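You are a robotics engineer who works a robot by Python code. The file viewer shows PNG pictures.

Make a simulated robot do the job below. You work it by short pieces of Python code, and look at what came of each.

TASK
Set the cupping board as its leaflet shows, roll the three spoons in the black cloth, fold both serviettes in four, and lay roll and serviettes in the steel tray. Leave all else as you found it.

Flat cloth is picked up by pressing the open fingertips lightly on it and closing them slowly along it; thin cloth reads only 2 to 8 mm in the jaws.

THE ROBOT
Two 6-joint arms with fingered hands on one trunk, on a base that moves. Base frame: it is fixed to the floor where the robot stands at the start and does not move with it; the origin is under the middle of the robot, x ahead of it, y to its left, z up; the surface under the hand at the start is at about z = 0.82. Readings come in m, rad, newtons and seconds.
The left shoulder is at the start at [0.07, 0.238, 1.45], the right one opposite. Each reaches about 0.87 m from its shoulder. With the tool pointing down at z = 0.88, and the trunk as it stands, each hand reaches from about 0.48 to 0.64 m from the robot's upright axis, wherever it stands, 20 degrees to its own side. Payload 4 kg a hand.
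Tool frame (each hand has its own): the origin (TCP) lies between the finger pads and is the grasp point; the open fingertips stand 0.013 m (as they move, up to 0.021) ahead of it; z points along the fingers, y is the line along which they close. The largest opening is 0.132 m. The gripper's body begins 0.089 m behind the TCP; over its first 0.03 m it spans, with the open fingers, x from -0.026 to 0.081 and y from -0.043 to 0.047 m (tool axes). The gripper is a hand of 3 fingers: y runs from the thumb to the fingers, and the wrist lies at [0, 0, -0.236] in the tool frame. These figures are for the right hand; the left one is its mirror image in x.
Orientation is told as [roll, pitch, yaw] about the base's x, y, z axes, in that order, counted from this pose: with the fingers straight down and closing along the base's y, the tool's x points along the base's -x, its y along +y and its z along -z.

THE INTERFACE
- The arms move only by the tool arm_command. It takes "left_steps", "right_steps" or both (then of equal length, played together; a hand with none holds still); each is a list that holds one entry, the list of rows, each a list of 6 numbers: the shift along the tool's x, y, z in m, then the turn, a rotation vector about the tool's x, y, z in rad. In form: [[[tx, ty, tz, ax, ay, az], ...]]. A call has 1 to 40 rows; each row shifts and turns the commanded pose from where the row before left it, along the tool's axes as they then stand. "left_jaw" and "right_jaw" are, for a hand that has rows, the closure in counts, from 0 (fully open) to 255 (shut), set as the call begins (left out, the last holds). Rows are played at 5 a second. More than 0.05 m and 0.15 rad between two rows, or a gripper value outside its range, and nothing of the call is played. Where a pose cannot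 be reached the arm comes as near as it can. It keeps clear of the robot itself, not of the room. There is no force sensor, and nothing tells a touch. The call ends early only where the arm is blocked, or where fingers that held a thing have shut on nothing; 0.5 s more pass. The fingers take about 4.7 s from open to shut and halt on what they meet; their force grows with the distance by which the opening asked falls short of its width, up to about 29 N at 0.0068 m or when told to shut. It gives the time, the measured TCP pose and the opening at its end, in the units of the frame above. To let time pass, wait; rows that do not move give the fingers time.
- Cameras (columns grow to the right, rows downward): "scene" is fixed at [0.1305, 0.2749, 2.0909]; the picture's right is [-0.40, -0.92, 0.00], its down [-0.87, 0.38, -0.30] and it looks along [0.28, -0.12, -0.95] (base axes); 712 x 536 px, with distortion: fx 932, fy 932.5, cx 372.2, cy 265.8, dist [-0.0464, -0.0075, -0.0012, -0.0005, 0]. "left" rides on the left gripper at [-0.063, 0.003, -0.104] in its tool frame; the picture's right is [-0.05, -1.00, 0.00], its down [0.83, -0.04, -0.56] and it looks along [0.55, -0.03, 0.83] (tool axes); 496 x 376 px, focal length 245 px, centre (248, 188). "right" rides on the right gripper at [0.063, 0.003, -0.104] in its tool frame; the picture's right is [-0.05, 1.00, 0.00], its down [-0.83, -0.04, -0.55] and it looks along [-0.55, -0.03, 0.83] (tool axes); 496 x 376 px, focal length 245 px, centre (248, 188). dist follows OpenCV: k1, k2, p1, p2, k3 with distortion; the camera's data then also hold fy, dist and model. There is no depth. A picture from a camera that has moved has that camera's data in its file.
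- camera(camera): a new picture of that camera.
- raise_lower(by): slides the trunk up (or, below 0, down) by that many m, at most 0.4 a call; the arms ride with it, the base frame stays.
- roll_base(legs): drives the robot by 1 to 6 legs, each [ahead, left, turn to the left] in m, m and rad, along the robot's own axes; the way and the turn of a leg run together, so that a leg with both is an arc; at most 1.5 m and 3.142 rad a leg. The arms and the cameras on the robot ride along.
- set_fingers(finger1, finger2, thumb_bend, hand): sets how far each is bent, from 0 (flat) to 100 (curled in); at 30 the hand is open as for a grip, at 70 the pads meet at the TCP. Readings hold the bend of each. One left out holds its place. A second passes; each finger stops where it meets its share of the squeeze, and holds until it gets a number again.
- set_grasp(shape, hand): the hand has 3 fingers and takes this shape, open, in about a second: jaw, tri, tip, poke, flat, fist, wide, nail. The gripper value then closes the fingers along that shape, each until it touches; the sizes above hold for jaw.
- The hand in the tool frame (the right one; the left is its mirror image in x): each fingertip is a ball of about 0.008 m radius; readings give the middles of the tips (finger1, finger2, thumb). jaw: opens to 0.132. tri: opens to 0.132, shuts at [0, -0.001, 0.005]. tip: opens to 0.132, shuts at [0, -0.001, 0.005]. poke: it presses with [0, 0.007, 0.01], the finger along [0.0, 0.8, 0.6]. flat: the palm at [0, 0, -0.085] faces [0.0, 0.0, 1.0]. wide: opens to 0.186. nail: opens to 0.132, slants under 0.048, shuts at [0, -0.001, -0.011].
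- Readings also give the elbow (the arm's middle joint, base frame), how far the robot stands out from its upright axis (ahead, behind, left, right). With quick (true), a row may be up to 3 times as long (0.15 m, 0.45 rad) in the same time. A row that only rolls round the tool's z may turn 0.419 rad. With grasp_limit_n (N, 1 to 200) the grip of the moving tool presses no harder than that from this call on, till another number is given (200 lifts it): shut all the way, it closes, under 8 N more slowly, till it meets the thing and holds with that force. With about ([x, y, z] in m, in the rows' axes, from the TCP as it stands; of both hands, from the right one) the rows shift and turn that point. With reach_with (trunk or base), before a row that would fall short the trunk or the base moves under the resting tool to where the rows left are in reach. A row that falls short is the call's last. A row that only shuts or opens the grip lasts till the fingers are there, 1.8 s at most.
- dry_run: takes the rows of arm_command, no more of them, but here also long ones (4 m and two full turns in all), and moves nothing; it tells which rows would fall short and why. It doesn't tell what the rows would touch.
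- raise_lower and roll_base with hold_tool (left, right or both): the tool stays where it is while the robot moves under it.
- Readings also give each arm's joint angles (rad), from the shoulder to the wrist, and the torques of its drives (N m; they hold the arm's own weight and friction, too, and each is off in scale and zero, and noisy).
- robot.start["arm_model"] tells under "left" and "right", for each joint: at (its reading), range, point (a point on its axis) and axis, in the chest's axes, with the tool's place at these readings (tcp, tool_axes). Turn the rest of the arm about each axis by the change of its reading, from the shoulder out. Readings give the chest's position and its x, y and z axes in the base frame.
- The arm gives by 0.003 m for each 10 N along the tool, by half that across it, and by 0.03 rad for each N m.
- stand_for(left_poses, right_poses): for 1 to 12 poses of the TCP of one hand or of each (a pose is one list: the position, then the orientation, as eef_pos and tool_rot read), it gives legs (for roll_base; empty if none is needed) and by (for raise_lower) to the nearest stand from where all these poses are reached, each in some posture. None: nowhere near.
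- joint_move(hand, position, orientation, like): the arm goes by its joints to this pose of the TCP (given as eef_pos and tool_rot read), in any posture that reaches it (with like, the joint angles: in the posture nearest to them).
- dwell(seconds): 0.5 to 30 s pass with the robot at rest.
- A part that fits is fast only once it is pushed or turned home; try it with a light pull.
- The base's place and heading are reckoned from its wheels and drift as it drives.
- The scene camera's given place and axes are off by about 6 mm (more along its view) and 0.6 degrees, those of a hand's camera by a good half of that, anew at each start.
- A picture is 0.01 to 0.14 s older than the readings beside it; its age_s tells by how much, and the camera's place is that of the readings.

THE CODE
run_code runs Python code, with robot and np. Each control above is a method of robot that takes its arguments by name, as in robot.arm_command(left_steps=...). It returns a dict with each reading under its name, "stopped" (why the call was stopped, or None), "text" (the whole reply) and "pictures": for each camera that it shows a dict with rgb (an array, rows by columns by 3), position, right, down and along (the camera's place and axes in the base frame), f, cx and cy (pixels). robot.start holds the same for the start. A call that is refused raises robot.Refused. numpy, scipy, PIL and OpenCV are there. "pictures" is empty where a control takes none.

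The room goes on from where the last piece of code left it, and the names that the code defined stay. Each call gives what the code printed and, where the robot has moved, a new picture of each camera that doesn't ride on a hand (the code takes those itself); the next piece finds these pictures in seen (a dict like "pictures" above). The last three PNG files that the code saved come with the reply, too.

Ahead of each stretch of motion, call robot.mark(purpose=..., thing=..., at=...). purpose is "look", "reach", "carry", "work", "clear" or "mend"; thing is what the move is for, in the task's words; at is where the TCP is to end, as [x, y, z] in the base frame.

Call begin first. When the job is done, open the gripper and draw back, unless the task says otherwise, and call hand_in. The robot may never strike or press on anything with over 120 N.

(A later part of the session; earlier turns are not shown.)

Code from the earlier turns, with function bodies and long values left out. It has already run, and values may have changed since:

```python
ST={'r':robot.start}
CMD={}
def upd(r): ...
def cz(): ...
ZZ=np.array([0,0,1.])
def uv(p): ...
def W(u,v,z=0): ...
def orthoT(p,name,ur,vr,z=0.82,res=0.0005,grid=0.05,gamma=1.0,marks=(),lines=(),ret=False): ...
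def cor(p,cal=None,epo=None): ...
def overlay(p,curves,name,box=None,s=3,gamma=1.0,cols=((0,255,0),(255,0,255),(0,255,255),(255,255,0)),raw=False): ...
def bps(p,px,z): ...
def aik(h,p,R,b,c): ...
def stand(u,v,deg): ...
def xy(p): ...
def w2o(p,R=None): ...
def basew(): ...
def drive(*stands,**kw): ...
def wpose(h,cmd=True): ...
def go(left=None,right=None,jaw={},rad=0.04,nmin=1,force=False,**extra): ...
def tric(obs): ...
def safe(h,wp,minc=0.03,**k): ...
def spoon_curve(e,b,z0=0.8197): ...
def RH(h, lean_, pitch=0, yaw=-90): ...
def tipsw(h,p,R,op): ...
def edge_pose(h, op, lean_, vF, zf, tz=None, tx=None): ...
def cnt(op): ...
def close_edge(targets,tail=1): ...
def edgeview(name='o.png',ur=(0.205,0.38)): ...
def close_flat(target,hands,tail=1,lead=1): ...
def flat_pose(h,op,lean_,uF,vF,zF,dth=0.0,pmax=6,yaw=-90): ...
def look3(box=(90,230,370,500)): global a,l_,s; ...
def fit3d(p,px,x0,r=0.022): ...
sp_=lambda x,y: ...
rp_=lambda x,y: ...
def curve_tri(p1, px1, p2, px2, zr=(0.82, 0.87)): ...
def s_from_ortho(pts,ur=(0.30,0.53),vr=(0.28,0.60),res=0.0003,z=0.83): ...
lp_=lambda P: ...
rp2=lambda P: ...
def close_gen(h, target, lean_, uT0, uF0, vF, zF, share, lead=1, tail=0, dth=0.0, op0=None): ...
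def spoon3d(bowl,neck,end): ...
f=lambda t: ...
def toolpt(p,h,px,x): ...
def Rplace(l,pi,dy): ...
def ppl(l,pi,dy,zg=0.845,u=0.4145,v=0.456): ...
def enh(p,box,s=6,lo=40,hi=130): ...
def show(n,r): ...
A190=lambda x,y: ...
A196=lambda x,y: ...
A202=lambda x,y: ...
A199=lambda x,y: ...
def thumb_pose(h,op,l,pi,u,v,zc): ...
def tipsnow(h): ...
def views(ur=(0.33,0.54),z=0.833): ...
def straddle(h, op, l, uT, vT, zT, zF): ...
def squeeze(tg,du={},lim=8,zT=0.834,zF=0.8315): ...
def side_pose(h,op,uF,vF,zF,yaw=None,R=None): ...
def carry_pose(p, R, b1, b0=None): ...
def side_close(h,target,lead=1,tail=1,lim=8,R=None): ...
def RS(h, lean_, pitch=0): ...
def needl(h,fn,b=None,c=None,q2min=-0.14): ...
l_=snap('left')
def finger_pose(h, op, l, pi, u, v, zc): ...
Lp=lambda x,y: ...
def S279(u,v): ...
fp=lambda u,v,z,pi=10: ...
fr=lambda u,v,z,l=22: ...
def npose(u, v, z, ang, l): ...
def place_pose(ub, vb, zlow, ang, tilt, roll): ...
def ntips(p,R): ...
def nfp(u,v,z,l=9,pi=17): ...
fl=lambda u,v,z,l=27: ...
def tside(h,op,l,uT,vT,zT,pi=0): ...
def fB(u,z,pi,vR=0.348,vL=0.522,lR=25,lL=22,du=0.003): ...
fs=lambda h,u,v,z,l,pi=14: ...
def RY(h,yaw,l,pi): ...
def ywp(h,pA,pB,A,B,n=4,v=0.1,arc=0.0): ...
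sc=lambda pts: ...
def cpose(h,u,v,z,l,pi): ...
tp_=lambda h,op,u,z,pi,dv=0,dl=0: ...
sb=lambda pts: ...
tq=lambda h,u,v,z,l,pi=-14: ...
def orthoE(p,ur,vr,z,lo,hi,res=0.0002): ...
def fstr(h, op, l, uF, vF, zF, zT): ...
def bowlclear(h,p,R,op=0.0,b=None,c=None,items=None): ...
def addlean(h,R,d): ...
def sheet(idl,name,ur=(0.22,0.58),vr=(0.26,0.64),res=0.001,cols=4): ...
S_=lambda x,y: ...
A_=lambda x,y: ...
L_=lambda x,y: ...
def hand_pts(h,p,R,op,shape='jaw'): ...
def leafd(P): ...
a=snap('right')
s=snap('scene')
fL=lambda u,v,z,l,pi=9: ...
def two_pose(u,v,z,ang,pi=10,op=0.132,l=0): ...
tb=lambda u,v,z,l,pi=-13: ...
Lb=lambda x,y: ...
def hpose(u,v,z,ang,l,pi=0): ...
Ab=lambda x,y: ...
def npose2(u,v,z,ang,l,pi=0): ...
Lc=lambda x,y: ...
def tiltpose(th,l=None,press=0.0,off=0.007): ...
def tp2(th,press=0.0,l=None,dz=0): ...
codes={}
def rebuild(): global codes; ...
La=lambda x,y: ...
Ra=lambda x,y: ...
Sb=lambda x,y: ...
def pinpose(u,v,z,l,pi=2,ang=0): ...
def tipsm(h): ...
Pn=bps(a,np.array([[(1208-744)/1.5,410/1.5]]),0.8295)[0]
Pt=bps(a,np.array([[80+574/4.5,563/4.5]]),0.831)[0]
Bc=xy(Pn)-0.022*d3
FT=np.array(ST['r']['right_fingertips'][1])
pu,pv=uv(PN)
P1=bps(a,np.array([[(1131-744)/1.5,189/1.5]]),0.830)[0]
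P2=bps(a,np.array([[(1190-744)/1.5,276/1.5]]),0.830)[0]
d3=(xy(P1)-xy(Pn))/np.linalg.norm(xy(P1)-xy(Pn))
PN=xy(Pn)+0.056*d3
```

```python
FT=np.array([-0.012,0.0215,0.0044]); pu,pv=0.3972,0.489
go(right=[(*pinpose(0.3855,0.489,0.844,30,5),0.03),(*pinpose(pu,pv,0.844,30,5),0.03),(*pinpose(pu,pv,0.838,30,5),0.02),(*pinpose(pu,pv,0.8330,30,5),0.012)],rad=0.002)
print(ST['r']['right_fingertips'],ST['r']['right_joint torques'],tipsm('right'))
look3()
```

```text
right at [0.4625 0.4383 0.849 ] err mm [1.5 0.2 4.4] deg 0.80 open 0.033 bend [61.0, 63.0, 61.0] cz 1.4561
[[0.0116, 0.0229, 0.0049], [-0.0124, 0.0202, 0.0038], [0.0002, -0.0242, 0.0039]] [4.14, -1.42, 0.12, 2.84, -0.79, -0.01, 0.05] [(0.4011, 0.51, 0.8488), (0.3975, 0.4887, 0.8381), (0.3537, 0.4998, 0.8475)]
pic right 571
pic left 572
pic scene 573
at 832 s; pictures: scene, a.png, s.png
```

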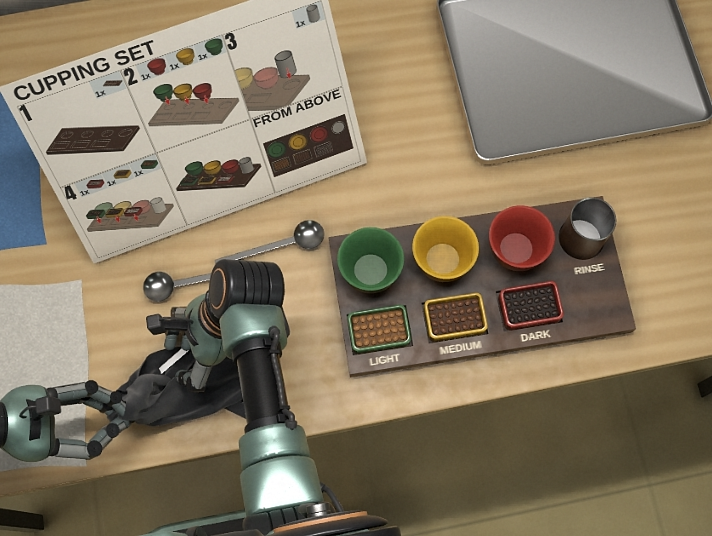

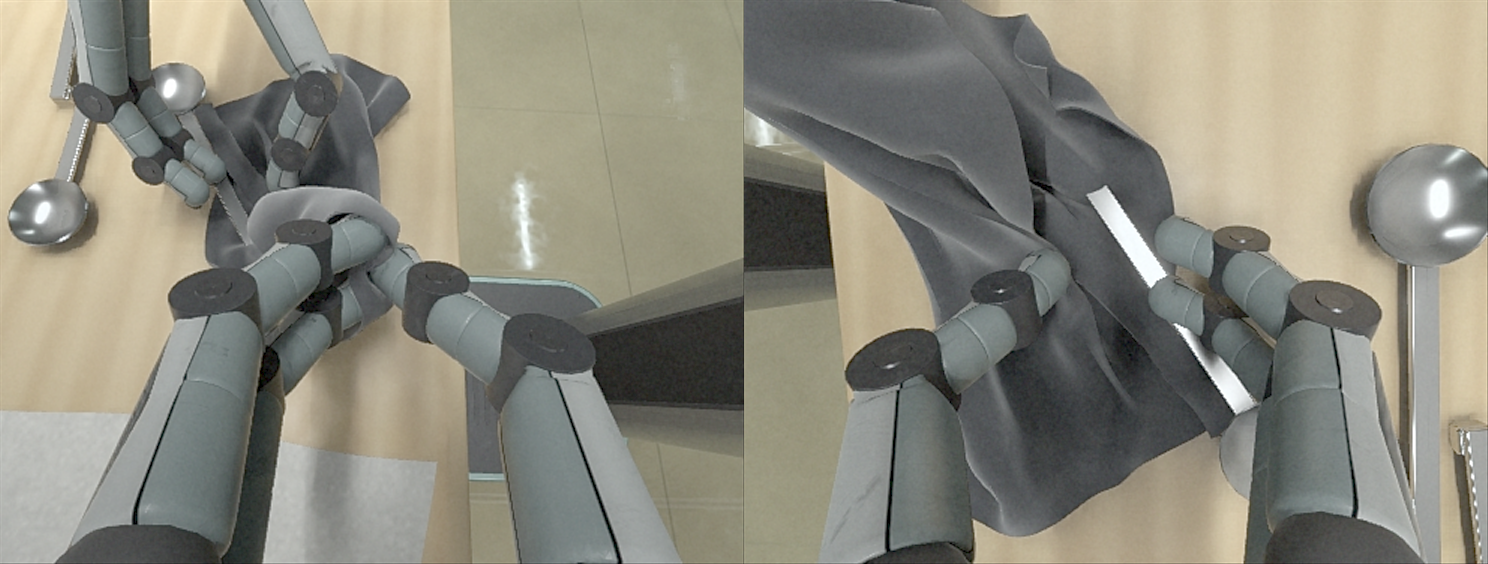

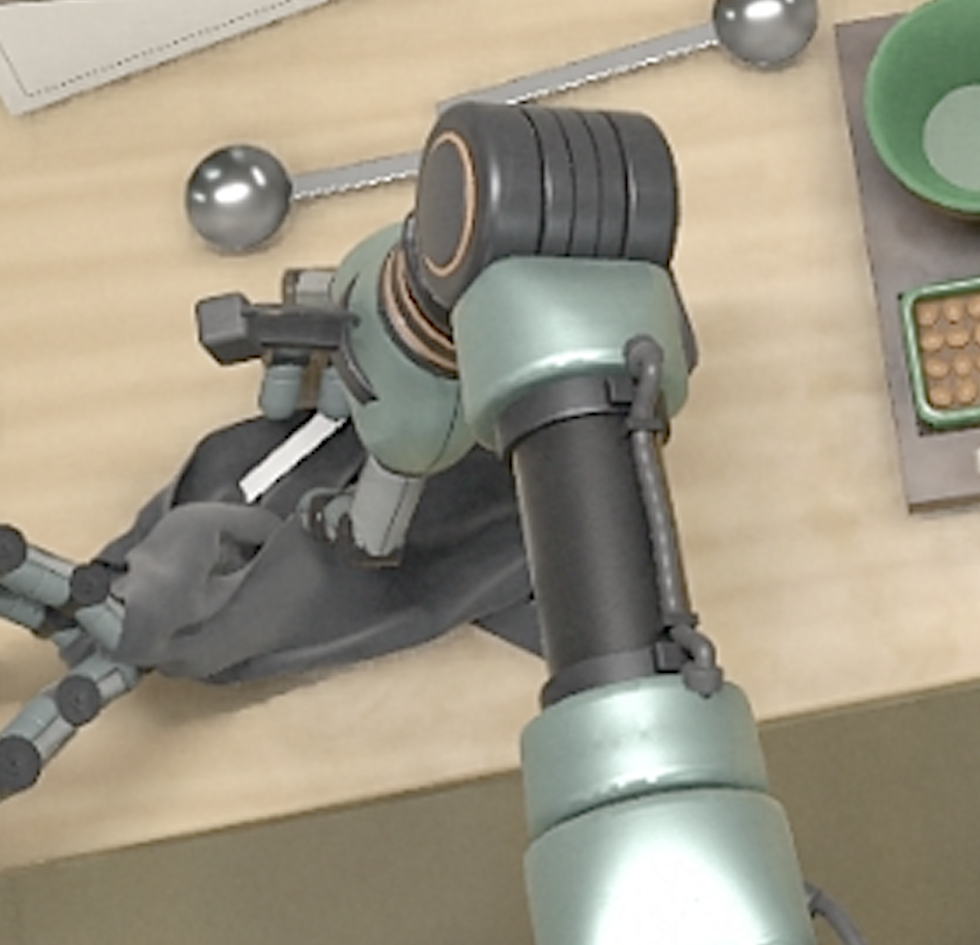

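```python
pT=W(0.300,0.562,0.950); print(needl('left',lambda l:(pT,RH('left',l,0))))
robot.mark(purpose='mend',thing='black cloth (draw it off spoon 2)',at=[float(x) for x in w2o(pT)])
go(left=[(pT,RH('left',55,0),0.02)])
print(ST['r']['left_joint torques'],ST['r']['right_joint torques'],tipsm('right'))
look3(); overlay(a,[],'c.png',box=(80,0,330,220),s=4.5,gamma=0.5)
```

```text
56.5
  left at [0.3958 0.5146 0.9508] err mm [-0.2  0.   0.8] deg 0.10 open 0.0 bend [71.0, 71.0, 70.0] cz 1.456
[4.04, -3.89, -0.16, 6.24, 0.69, 0.03, 0.15] [5.47, -1.25, 0.16, 2.67, -0.38, -0.08, 0.07] [(0.4008, 0.5101, 0.8484), (0.3955, 0.489, 0.8388), (0.3534, 0.4998, 0.8472)]
pic right 574
pic left 575
pic scene 576
at 835 s; pictures: scene, a.png, s.png, c.png
```

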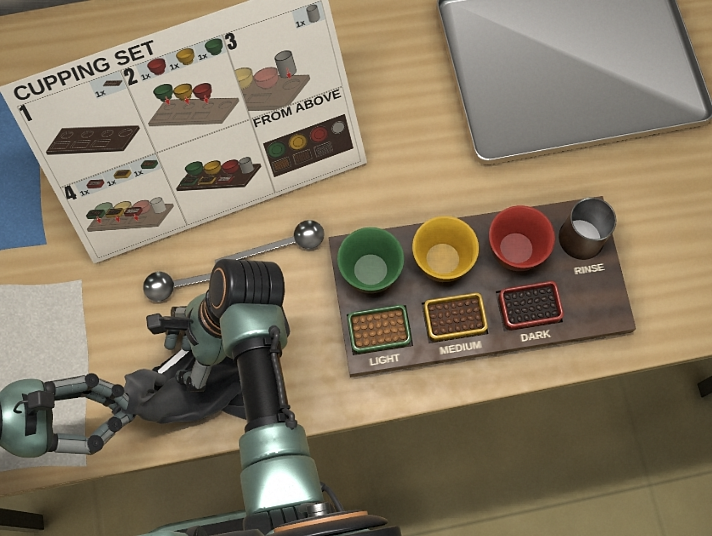

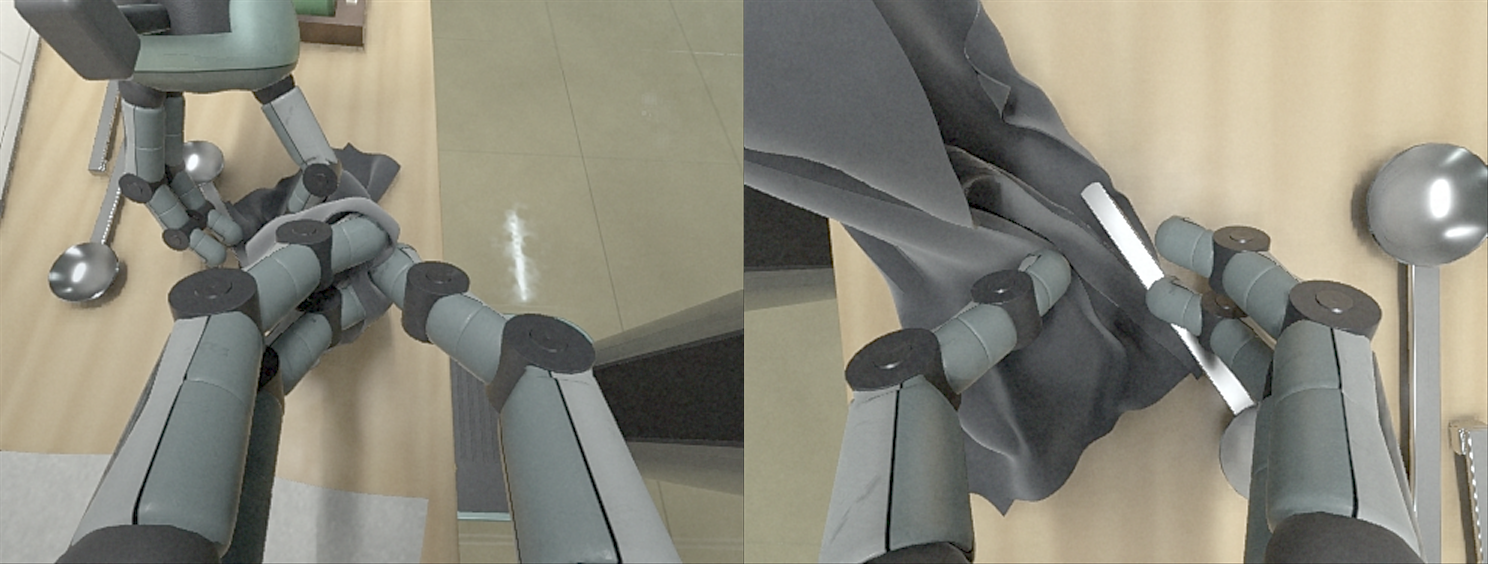

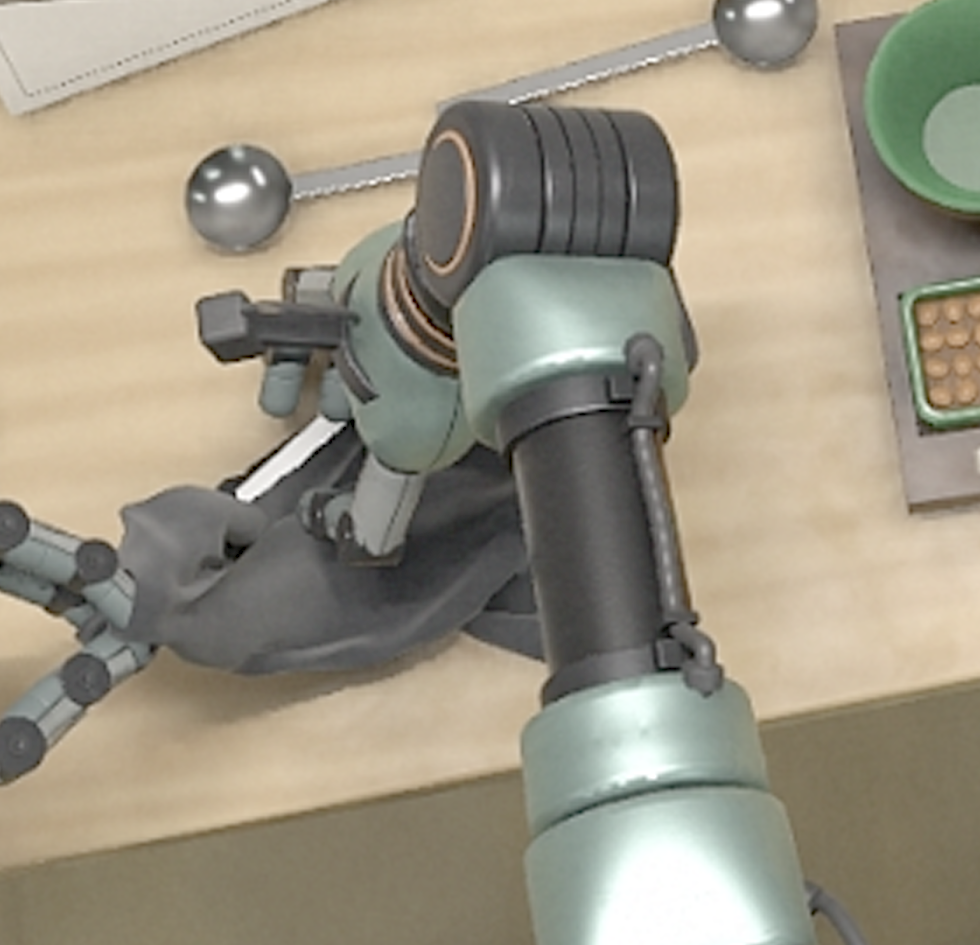

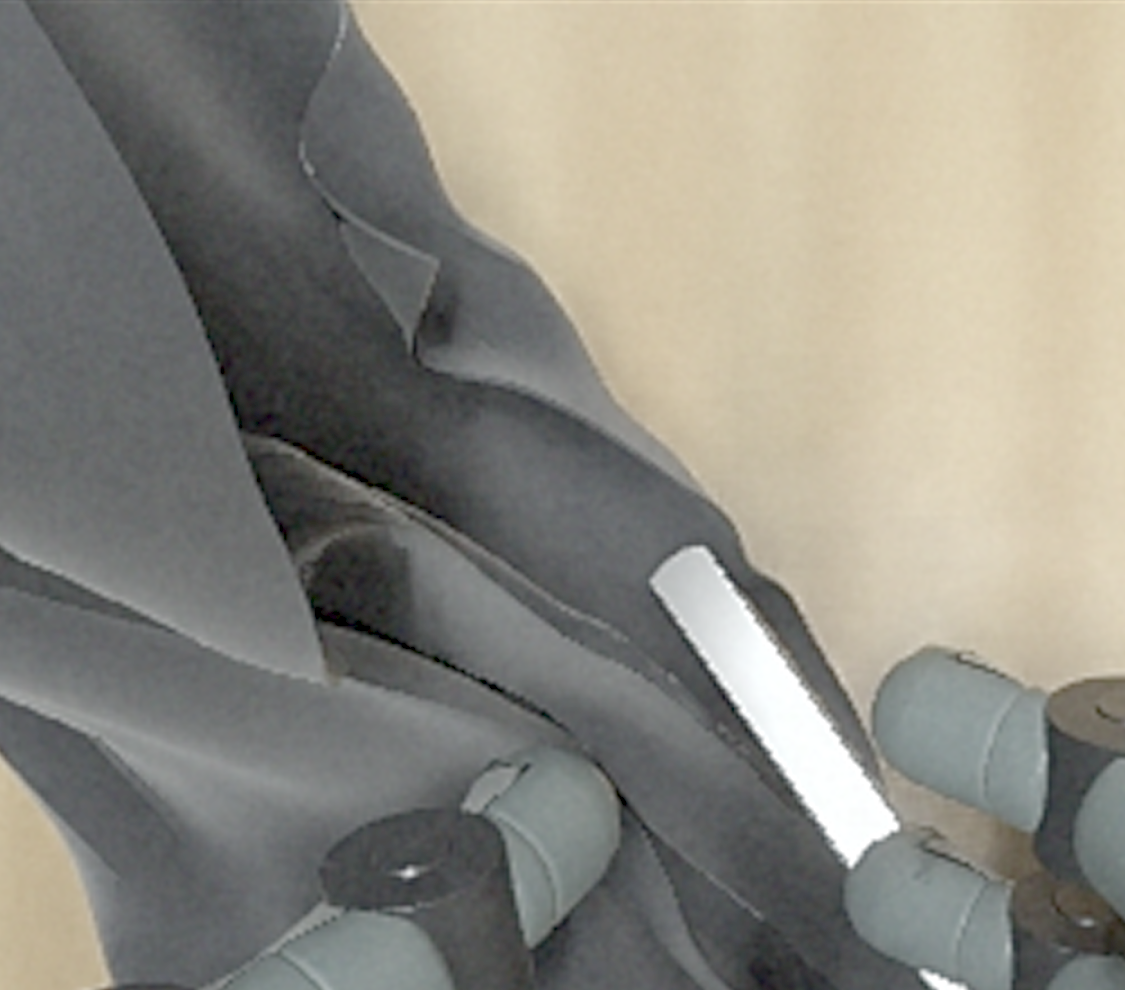

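```python
pT=W(0.275,0.556,0.968); print(needl('left',lambda l:(pT,RH('left',l,0))))
go(left=[(pT,RH('left',58,0),0.02)])
print(ST['r']['left_joint torques'],ST['r']['right_joint torques'],tipsm('right'))
look3(); overlay(a,[],'c.png',box=(80,0,330,220),s=4.5,gamma=0.5)
```

```text
60.5
  left at [0.3702 0.513  0.9685] err mm [-0.1  0.2  0.5] deg 0.39 open 0.0 bend [71.0, 71.0, 70.0] cz 1.456
[2.86, -3.16, -0.25, 6.02, 1.18, -0.07, 0.07] [5.48, -1.25, 0.11, 3.66, -0.5, 0.23, 0.04] [(0.4, 0.5101, 0.8483), (0.3964, 0.4889, 0.8386), (0.3518, 0.4998, 0.8466)]
pic right 577
pic left 578
pic scene 579
at 838 s; pictures: scene, a.png, s.png, c.png
```

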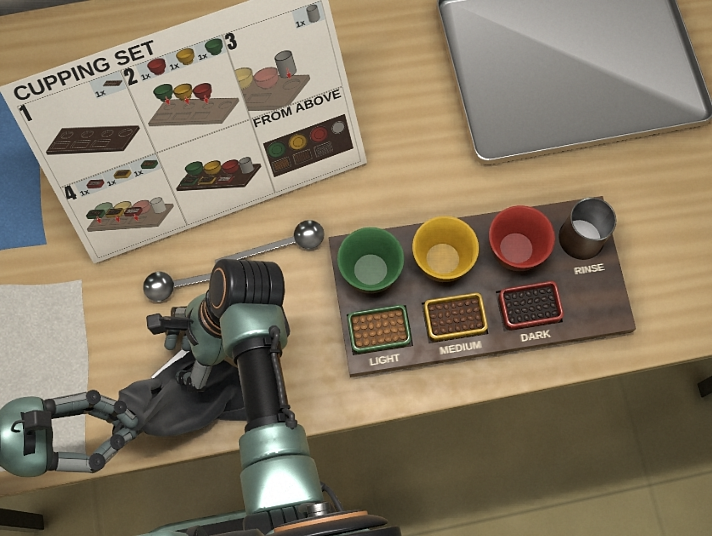

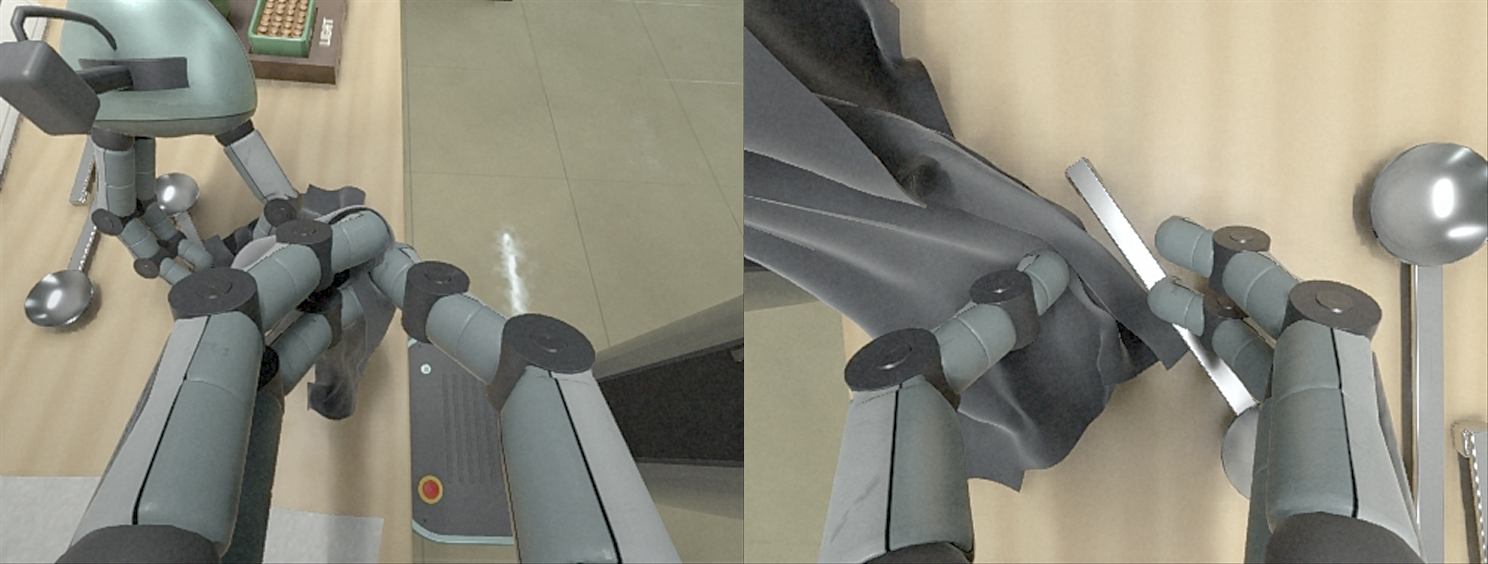

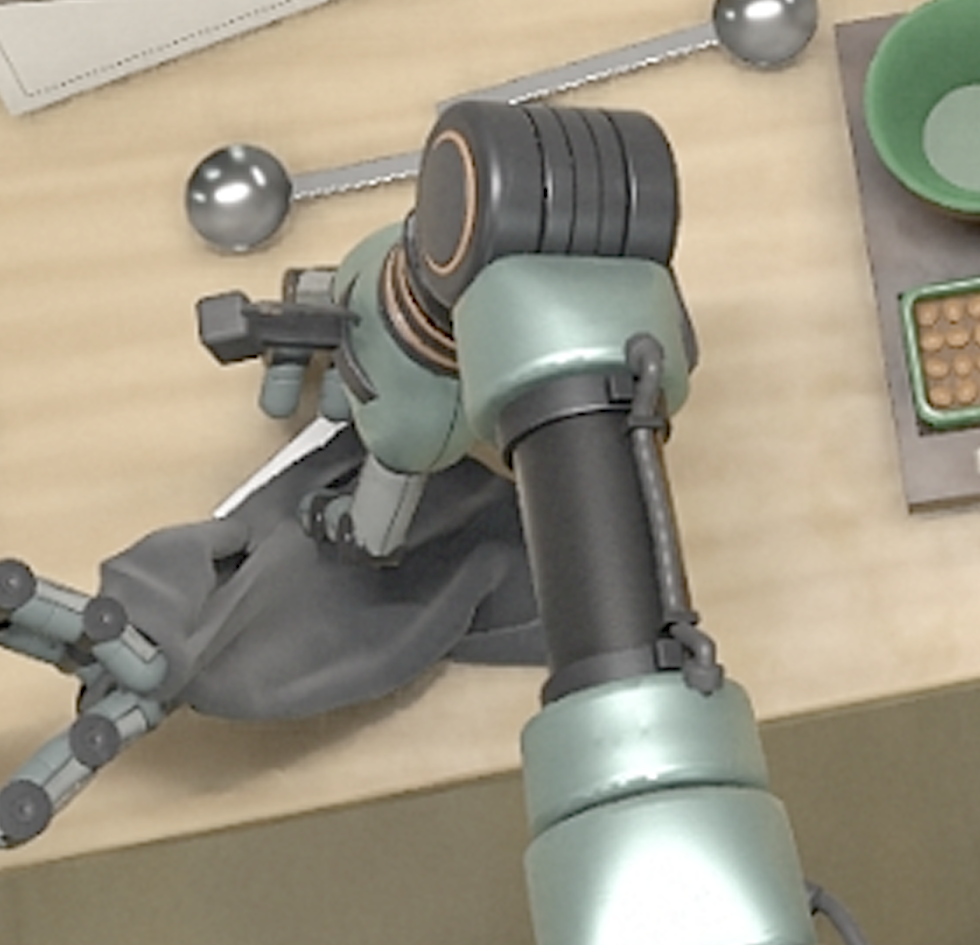

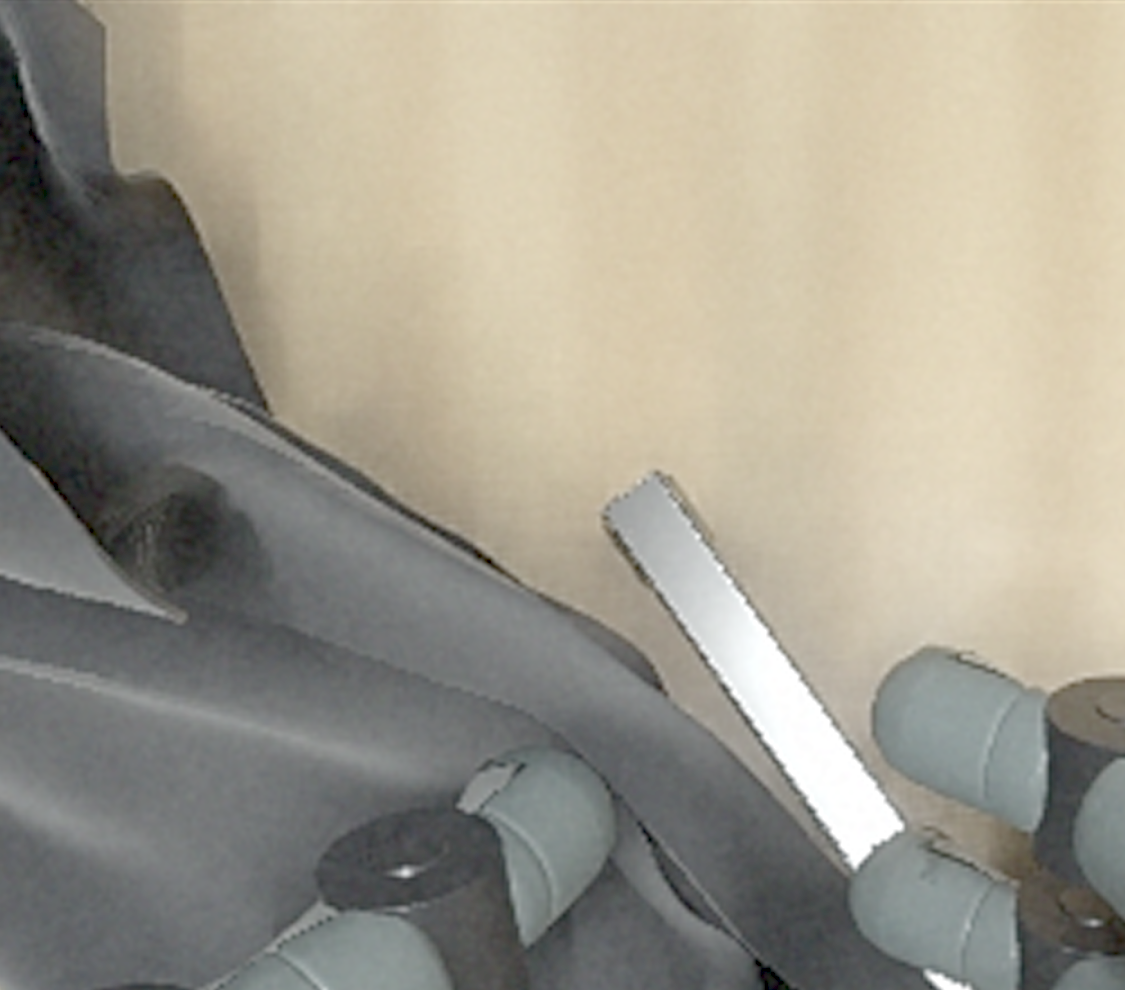

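```python
rebuild()
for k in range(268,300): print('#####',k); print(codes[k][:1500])
```

```text
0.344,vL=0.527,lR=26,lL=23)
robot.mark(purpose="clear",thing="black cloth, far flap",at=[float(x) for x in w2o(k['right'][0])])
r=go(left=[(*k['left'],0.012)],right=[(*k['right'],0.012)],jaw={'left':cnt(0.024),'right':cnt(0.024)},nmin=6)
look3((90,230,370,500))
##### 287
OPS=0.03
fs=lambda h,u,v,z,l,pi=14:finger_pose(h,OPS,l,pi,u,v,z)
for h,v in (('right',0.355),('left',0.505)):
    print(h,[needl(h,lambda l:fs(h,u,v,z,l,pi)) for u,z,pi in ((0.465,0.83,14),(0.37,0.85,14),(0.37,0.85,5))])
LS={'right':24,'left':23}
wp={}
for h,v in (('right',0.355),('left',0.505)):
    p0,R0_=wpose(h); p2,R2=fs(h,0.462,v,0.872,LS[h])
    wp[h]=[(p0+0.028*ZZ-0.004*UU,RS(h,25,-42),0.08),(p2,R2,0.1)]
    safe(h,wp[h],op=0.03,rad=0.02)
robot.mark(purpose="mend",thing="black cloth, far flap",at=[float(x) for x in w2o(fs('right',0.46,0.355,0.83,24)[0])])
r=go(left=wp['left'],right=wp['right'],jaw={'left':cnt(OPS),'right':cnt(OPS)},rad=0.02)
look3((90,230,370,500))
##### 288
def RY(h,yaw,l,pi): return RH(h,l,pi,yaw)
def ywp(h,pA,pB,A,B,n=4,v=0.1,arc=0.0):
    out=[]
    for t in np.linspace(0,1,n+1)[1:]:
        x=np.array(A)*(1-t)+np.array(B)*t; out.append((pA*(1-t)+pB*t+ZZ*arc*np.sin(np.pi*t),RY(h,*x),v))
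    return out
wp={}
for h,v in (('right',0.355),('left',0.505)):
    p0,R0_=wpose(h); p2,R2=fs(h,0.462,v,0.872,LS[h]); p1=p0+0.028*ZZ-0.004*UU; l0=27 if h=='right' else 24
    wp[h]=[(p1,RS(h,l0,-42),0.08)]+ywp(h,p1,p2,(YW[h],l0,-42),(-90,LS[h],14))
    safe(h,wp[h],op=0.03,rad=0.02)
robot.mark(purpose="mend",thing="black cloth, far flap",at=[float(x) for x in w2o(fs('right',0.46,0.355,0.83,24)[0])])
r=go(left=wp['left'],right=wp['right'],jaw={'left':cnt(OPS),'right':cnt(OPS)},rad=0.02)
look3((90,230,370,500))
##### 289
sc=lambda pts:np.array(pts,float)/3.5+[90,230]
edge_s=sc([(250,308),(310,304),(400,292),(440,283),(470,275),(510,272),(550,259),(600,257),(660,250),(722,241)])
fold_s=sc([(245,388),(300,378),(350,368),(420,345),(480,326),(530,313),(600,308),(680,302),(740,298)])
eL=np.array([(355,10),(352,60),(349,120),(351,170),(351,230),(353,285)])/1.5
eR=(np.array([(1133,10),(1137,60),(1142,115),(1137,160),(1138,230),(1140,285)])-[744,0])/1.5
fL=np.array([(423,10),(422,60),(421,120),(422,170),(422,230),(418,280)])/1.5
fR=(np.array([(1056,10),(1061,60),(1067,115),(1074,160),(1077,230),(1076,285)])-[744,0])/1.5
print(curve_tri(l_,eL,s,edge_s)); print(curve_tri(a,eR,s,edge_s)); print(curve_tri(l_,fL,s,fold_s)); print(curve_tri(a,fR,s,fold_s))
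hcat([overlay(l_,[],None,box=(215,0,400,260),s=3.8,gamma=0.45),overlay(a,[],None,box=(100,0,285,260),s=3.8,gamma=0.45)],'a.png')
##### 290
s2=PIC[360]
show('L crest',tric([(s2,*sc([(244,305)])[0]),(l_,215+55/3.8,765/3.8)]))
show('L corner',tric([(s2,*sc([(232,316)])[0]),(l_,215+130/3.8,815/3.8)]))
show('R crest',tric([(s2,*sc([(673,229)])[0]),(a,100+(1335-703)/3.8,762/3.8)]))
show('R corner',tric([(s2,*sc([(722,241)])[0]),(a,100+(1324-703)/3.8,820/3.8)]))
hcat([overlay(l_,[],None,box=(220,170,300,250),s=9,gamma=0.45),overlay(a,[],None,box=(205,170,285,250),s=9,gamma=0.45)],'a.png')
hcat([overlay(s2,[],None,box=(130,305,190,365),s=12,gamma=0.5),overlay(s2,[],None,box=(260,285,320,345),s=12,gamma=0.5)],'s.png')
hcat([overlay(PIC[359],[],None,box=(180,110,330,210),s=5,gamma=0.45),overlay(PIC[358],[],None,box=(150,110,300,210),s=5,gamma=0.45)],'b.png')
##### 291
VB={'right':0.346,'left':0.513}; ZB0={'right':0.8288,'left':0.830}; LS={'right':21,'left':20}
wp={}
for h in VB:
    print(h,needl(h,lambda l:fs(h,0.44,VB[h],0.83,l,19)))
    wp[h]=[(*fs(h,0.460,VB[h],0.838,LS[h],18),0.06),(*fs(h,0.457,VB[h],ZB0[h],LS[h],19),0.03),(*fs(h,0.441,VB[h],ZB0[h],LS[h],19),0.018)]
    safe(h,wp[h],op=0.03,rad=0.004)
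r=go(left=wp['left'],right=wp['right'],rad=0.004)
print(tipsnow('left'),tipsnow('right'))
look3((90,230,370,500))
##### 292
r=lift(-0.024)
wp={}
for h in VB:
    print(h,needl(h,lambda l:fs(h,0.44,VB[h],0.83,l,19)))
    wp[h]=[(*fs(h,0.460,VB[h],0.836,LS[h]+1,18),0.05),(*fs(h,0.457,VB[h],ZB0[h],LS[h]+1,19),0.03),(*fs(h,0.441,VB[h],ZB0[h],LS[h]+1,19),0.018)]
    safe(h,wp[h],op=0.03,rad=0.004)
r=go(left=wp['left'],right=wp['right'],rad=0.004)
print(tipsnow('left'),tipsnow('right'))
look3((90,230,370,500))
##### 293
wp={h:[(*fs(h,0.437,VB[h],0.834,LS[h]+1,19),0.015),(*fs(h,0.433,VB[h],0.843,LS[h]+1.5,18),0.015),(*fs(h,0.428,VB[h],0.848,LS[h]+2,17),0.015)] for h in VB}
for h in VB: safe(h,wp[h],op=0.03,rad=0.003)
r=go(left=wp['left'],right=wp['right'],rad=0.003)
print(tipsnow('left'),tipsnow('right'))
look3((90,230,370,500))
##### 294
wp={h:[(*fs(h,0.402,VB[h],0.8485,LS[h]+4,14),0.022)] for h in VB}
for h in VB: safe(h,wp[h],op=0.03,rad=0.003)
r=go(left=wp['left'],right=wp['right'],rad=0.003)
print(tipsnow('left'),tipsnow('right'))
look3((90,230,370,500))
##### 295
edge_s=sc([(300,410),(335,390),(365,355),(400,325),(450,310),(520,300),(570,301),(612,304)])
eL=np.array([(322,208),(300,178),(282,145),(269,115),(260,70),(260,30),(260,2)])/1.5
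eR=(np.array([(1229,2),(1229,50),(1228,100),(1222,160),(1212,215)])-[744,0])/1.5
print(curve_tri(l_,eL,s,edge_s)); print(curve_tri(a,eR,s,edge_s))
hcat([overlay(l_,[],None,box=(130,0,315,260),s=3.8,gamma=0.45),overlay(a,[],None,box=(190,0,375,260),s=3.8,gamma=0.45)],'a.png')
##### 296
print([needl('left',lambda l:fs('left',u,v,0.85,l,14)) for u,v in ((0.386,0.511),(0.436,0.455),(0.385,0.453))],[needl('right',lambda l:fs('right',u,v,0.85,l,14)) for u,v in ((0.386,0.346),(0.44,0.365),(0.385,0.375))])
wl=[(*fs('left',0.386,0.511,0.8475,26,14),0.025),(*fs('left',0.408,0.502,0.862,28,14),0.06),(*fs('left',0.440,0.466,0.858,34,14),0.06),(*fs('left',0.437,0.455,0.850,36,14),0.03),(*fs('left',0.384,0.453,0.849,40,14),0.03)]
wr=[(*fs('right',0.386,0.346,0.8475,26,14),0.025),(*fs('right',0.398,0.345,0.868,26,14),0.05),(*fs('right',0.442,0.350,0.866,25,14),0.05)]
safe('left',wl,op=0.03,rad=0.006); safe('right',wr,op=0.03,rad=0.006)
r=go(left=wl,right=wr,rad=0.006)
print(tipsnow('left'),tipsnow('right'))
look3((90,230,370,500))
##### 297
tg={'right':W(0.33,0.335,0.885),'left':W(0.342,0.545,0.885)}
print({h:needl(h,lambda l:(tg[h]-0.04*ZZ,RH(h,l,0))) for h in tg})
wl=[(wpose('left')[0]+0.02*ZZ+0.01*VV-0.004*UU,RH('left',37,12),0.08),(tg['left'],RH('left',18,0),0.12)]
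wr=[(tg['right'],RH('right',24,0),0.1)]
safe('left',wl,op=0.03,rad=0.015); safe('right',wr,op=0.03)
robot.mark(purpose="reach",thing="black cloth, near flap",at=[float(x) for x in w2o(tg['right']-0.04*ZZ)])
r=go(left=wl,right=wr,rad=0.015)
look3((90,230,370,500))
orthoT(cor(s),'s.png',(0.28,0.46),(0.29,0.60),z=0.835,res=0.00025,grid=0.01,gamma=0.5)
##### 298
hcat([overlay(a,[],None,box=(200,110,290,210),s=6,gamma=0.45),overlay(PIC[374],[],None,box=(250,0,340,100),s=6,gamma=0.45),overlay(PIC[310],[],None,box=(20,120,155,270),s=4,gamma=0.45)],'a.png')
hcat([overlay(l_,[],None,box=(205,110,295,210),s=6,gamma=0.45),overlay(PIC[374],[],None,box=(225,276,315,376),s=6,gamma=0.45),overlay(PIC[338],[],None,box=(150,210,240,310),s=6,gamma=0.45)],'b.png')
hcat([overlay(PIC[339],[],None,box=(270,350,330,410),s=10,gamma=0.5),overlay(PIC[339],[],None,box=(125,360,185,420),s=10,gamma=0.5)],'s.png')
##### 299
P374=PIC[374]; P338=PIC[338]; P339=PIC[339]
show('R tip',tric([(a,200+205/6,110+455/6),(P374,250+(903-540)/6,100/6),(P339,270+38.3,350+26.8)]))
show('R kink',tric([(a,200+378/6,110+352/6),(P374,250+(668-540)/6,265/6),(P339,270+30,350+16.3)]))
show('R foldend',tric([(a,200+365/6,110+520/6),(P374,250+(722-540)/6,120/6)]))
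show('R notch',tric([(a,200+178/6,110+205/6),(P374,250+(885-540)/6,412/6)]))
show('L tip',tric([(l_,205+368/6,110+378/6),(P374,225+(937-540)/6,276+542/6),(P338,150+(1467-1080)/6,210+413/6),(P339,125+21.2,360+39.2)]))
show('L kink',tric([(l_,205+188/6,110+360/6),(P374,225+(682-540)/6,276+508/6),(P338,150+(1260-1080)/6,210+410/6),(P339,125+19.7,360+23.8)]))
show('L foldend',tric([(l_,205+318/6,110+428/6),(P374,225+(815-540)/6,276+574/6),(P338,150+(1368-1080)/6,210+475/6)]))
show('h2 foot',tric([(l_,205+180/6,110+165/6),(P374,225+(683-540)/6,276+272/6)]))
at 838 s; pictures: none, as the robot has not moved
```

```python
pT=W(0.285,0.60,1.08); print(needl('left',lambda l:(pT,RH('left',l,0))))
wl=[(pT,RH('left',60,0),0.07)]
safe('left',wl,op=0.0)
go(left=wl)
wr=[(*pinpose(pu,pv,0.8348,30,5),0.02),(*pinpose(pu+0.014,pv-0.078,0.8352,16,5),0.04)]
robot.mark(purpose='mend',thing='spoon 2 (out of the way of the cloth)',at=[float(x) for x in w2o(wr[-1][0])])
go(right=wr,rad=0.002)
print(ST['r']['right_fingertips'],ST['r']['right_joint torques'],tipsm('right'))
look3()
```

```text
49.5
left rows 10 margin 0.02 leaflet (0.24, 'f1', [0.276, 0.56])
  left at [0.3871 0.5551 1.0809] err mm [-0.3  0.6  0.9] deg 0.14 open 0.0 bend [72.0, 71.0, 70.0] cz 1.4559
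  right at [0.4611 0.3614 0.8451] err mm [-1.1  0.4  0.5] deg 0.20 open 0.033 bend [61.0, 61.0, 61.0] cz 1.4559
[[0.0116, 0.0229, 0.0049], [-0.0124, 0.0225, 0.0046], [0.0004, -0.0238, 0.004]] [8.27, -1.74, 0.05, 5.94, 0.32, 0.03, -0.05] [(0.4119, 0.4341, 0.8416), (0.411, 0.4109, 0.8353), (0.3653, 0.4229, 0.8435)]
pic right 580
pic left 581
pic scene 582
at 845 s; pictures: scene, a.png, s.png
```

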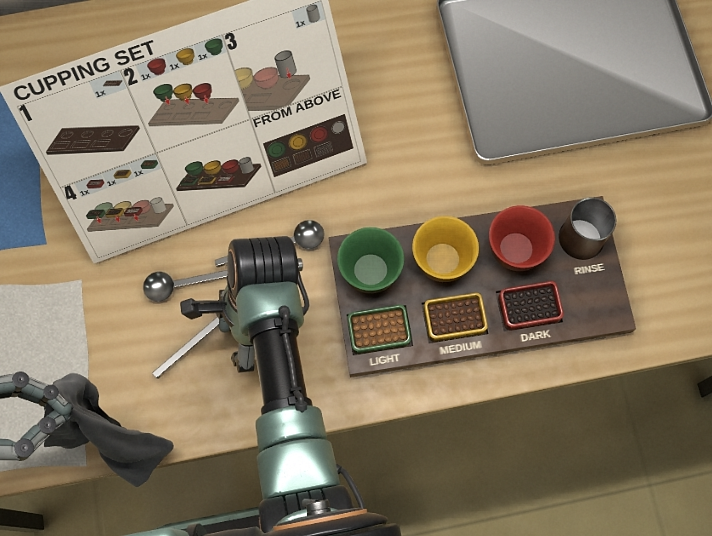

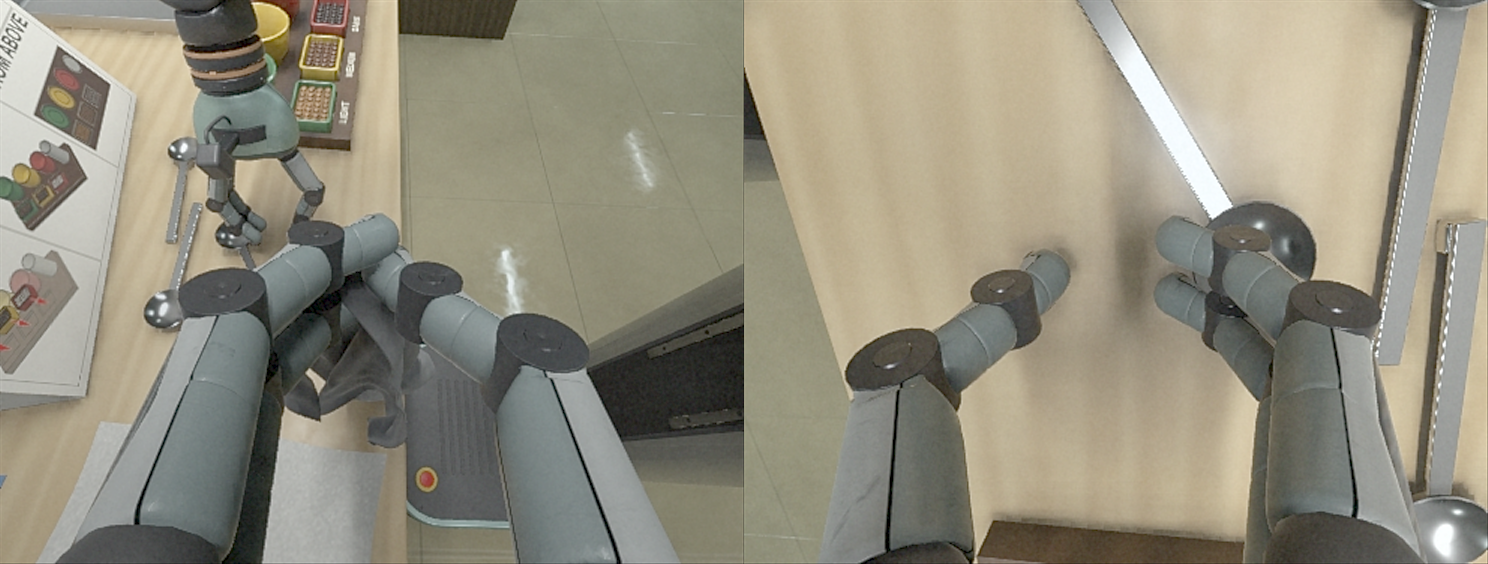

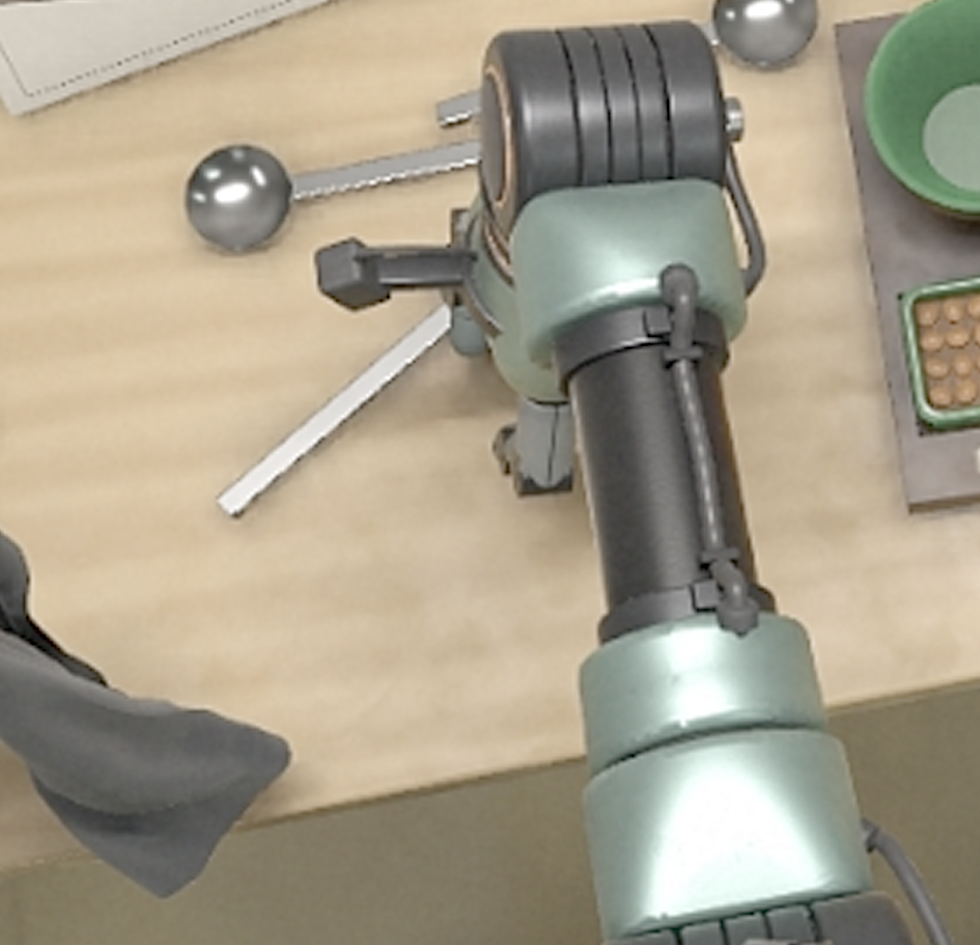

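```python
bL=stand(0.02,0.635,0)
robot.mark(purpose='mend',thing='spoon 2 (set aside)',at=[float(x) for x in w2o(npose(0.415,0.46,0.8268,30,0)[0])])
wl=[(W(0.285,0.60,1.15),RH('left',60,0),0.08)]
wr=[(wpose('right')[0]+0.02*ZZ,wpose('right')[1],0.05),(*npose(0.373,0.386,0.885,30,3),0.08)]
safe('left',wl,op=0.0); safe('right',wr,op=0.04,rad=0.01)
go(left=wl,right=wr,rad=0.01)
drive(bL)
r=upd(robot.set_grasp(shape='nail',hand='right')); CMD.pop('right',None)
wp=[(*npose(0.415,0.46,0.862,30,1),0.05)]
print(aik('right',*npose(0.415,0.46,0.8268,30,0),basew(),cz()).round(2))
go(right=wp,jaw={'right':211},nmin=18,grasp_limit_n=8)
look3(); print(tipsnow('right'))
orthoT(cor(a),'b.png',(0.35,0.49),(0.38,0.56),z=0.829,res=0.0002,grid=0.01,gamma=0.5)
```

```text
left rows 5 margin 0.17 leaflet (0.286, 'f1', [0.285, 0.6])
right rows 8 margin 0.02 leaflet (0.117, 'f1', [0.39, 0.421])
  left at [0.3877 0.5553 1.1501] err mm [0.3 0.8 0.1] deg 0.14 open 0.0 bend [72.0, 71.0, 70.0] cz 1.4559
  right at [0.4384 0.3299 0.8741] err mm [-0.6  0.3  0.1] deg 0.09 open 0.033 bend [61.0, 61.0, 61.0] cz 1.4559
legs [[0.042 0.073 0.001]] stopped None now [0.023  0.6341] deg 0.2 ep 28 t 848.5
[-0.04 -0.16  0.    1.42 -0.16 -1.39 -0.5 ]
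  right at [0.4923 0.3945 0.8512] err mm [-0.4 -0.8  0.2] deg 0.12 open 0.0229 bend [69.0, 69.0, 52.0] cz 1.4559
pic right 583
pic left 584
pic scene 585
[(np.float64(0.4267), np.float64(0.4805), np.float64(0.8622)), (np.float64(0.4376), np.float64(0.4592), np.float64(0.8613)), (np.float64(0.3976), np.float64(0.4501), np.float64(0.8627))]
at 856 s; pictures: scene, a.png, s.png, b.png
```

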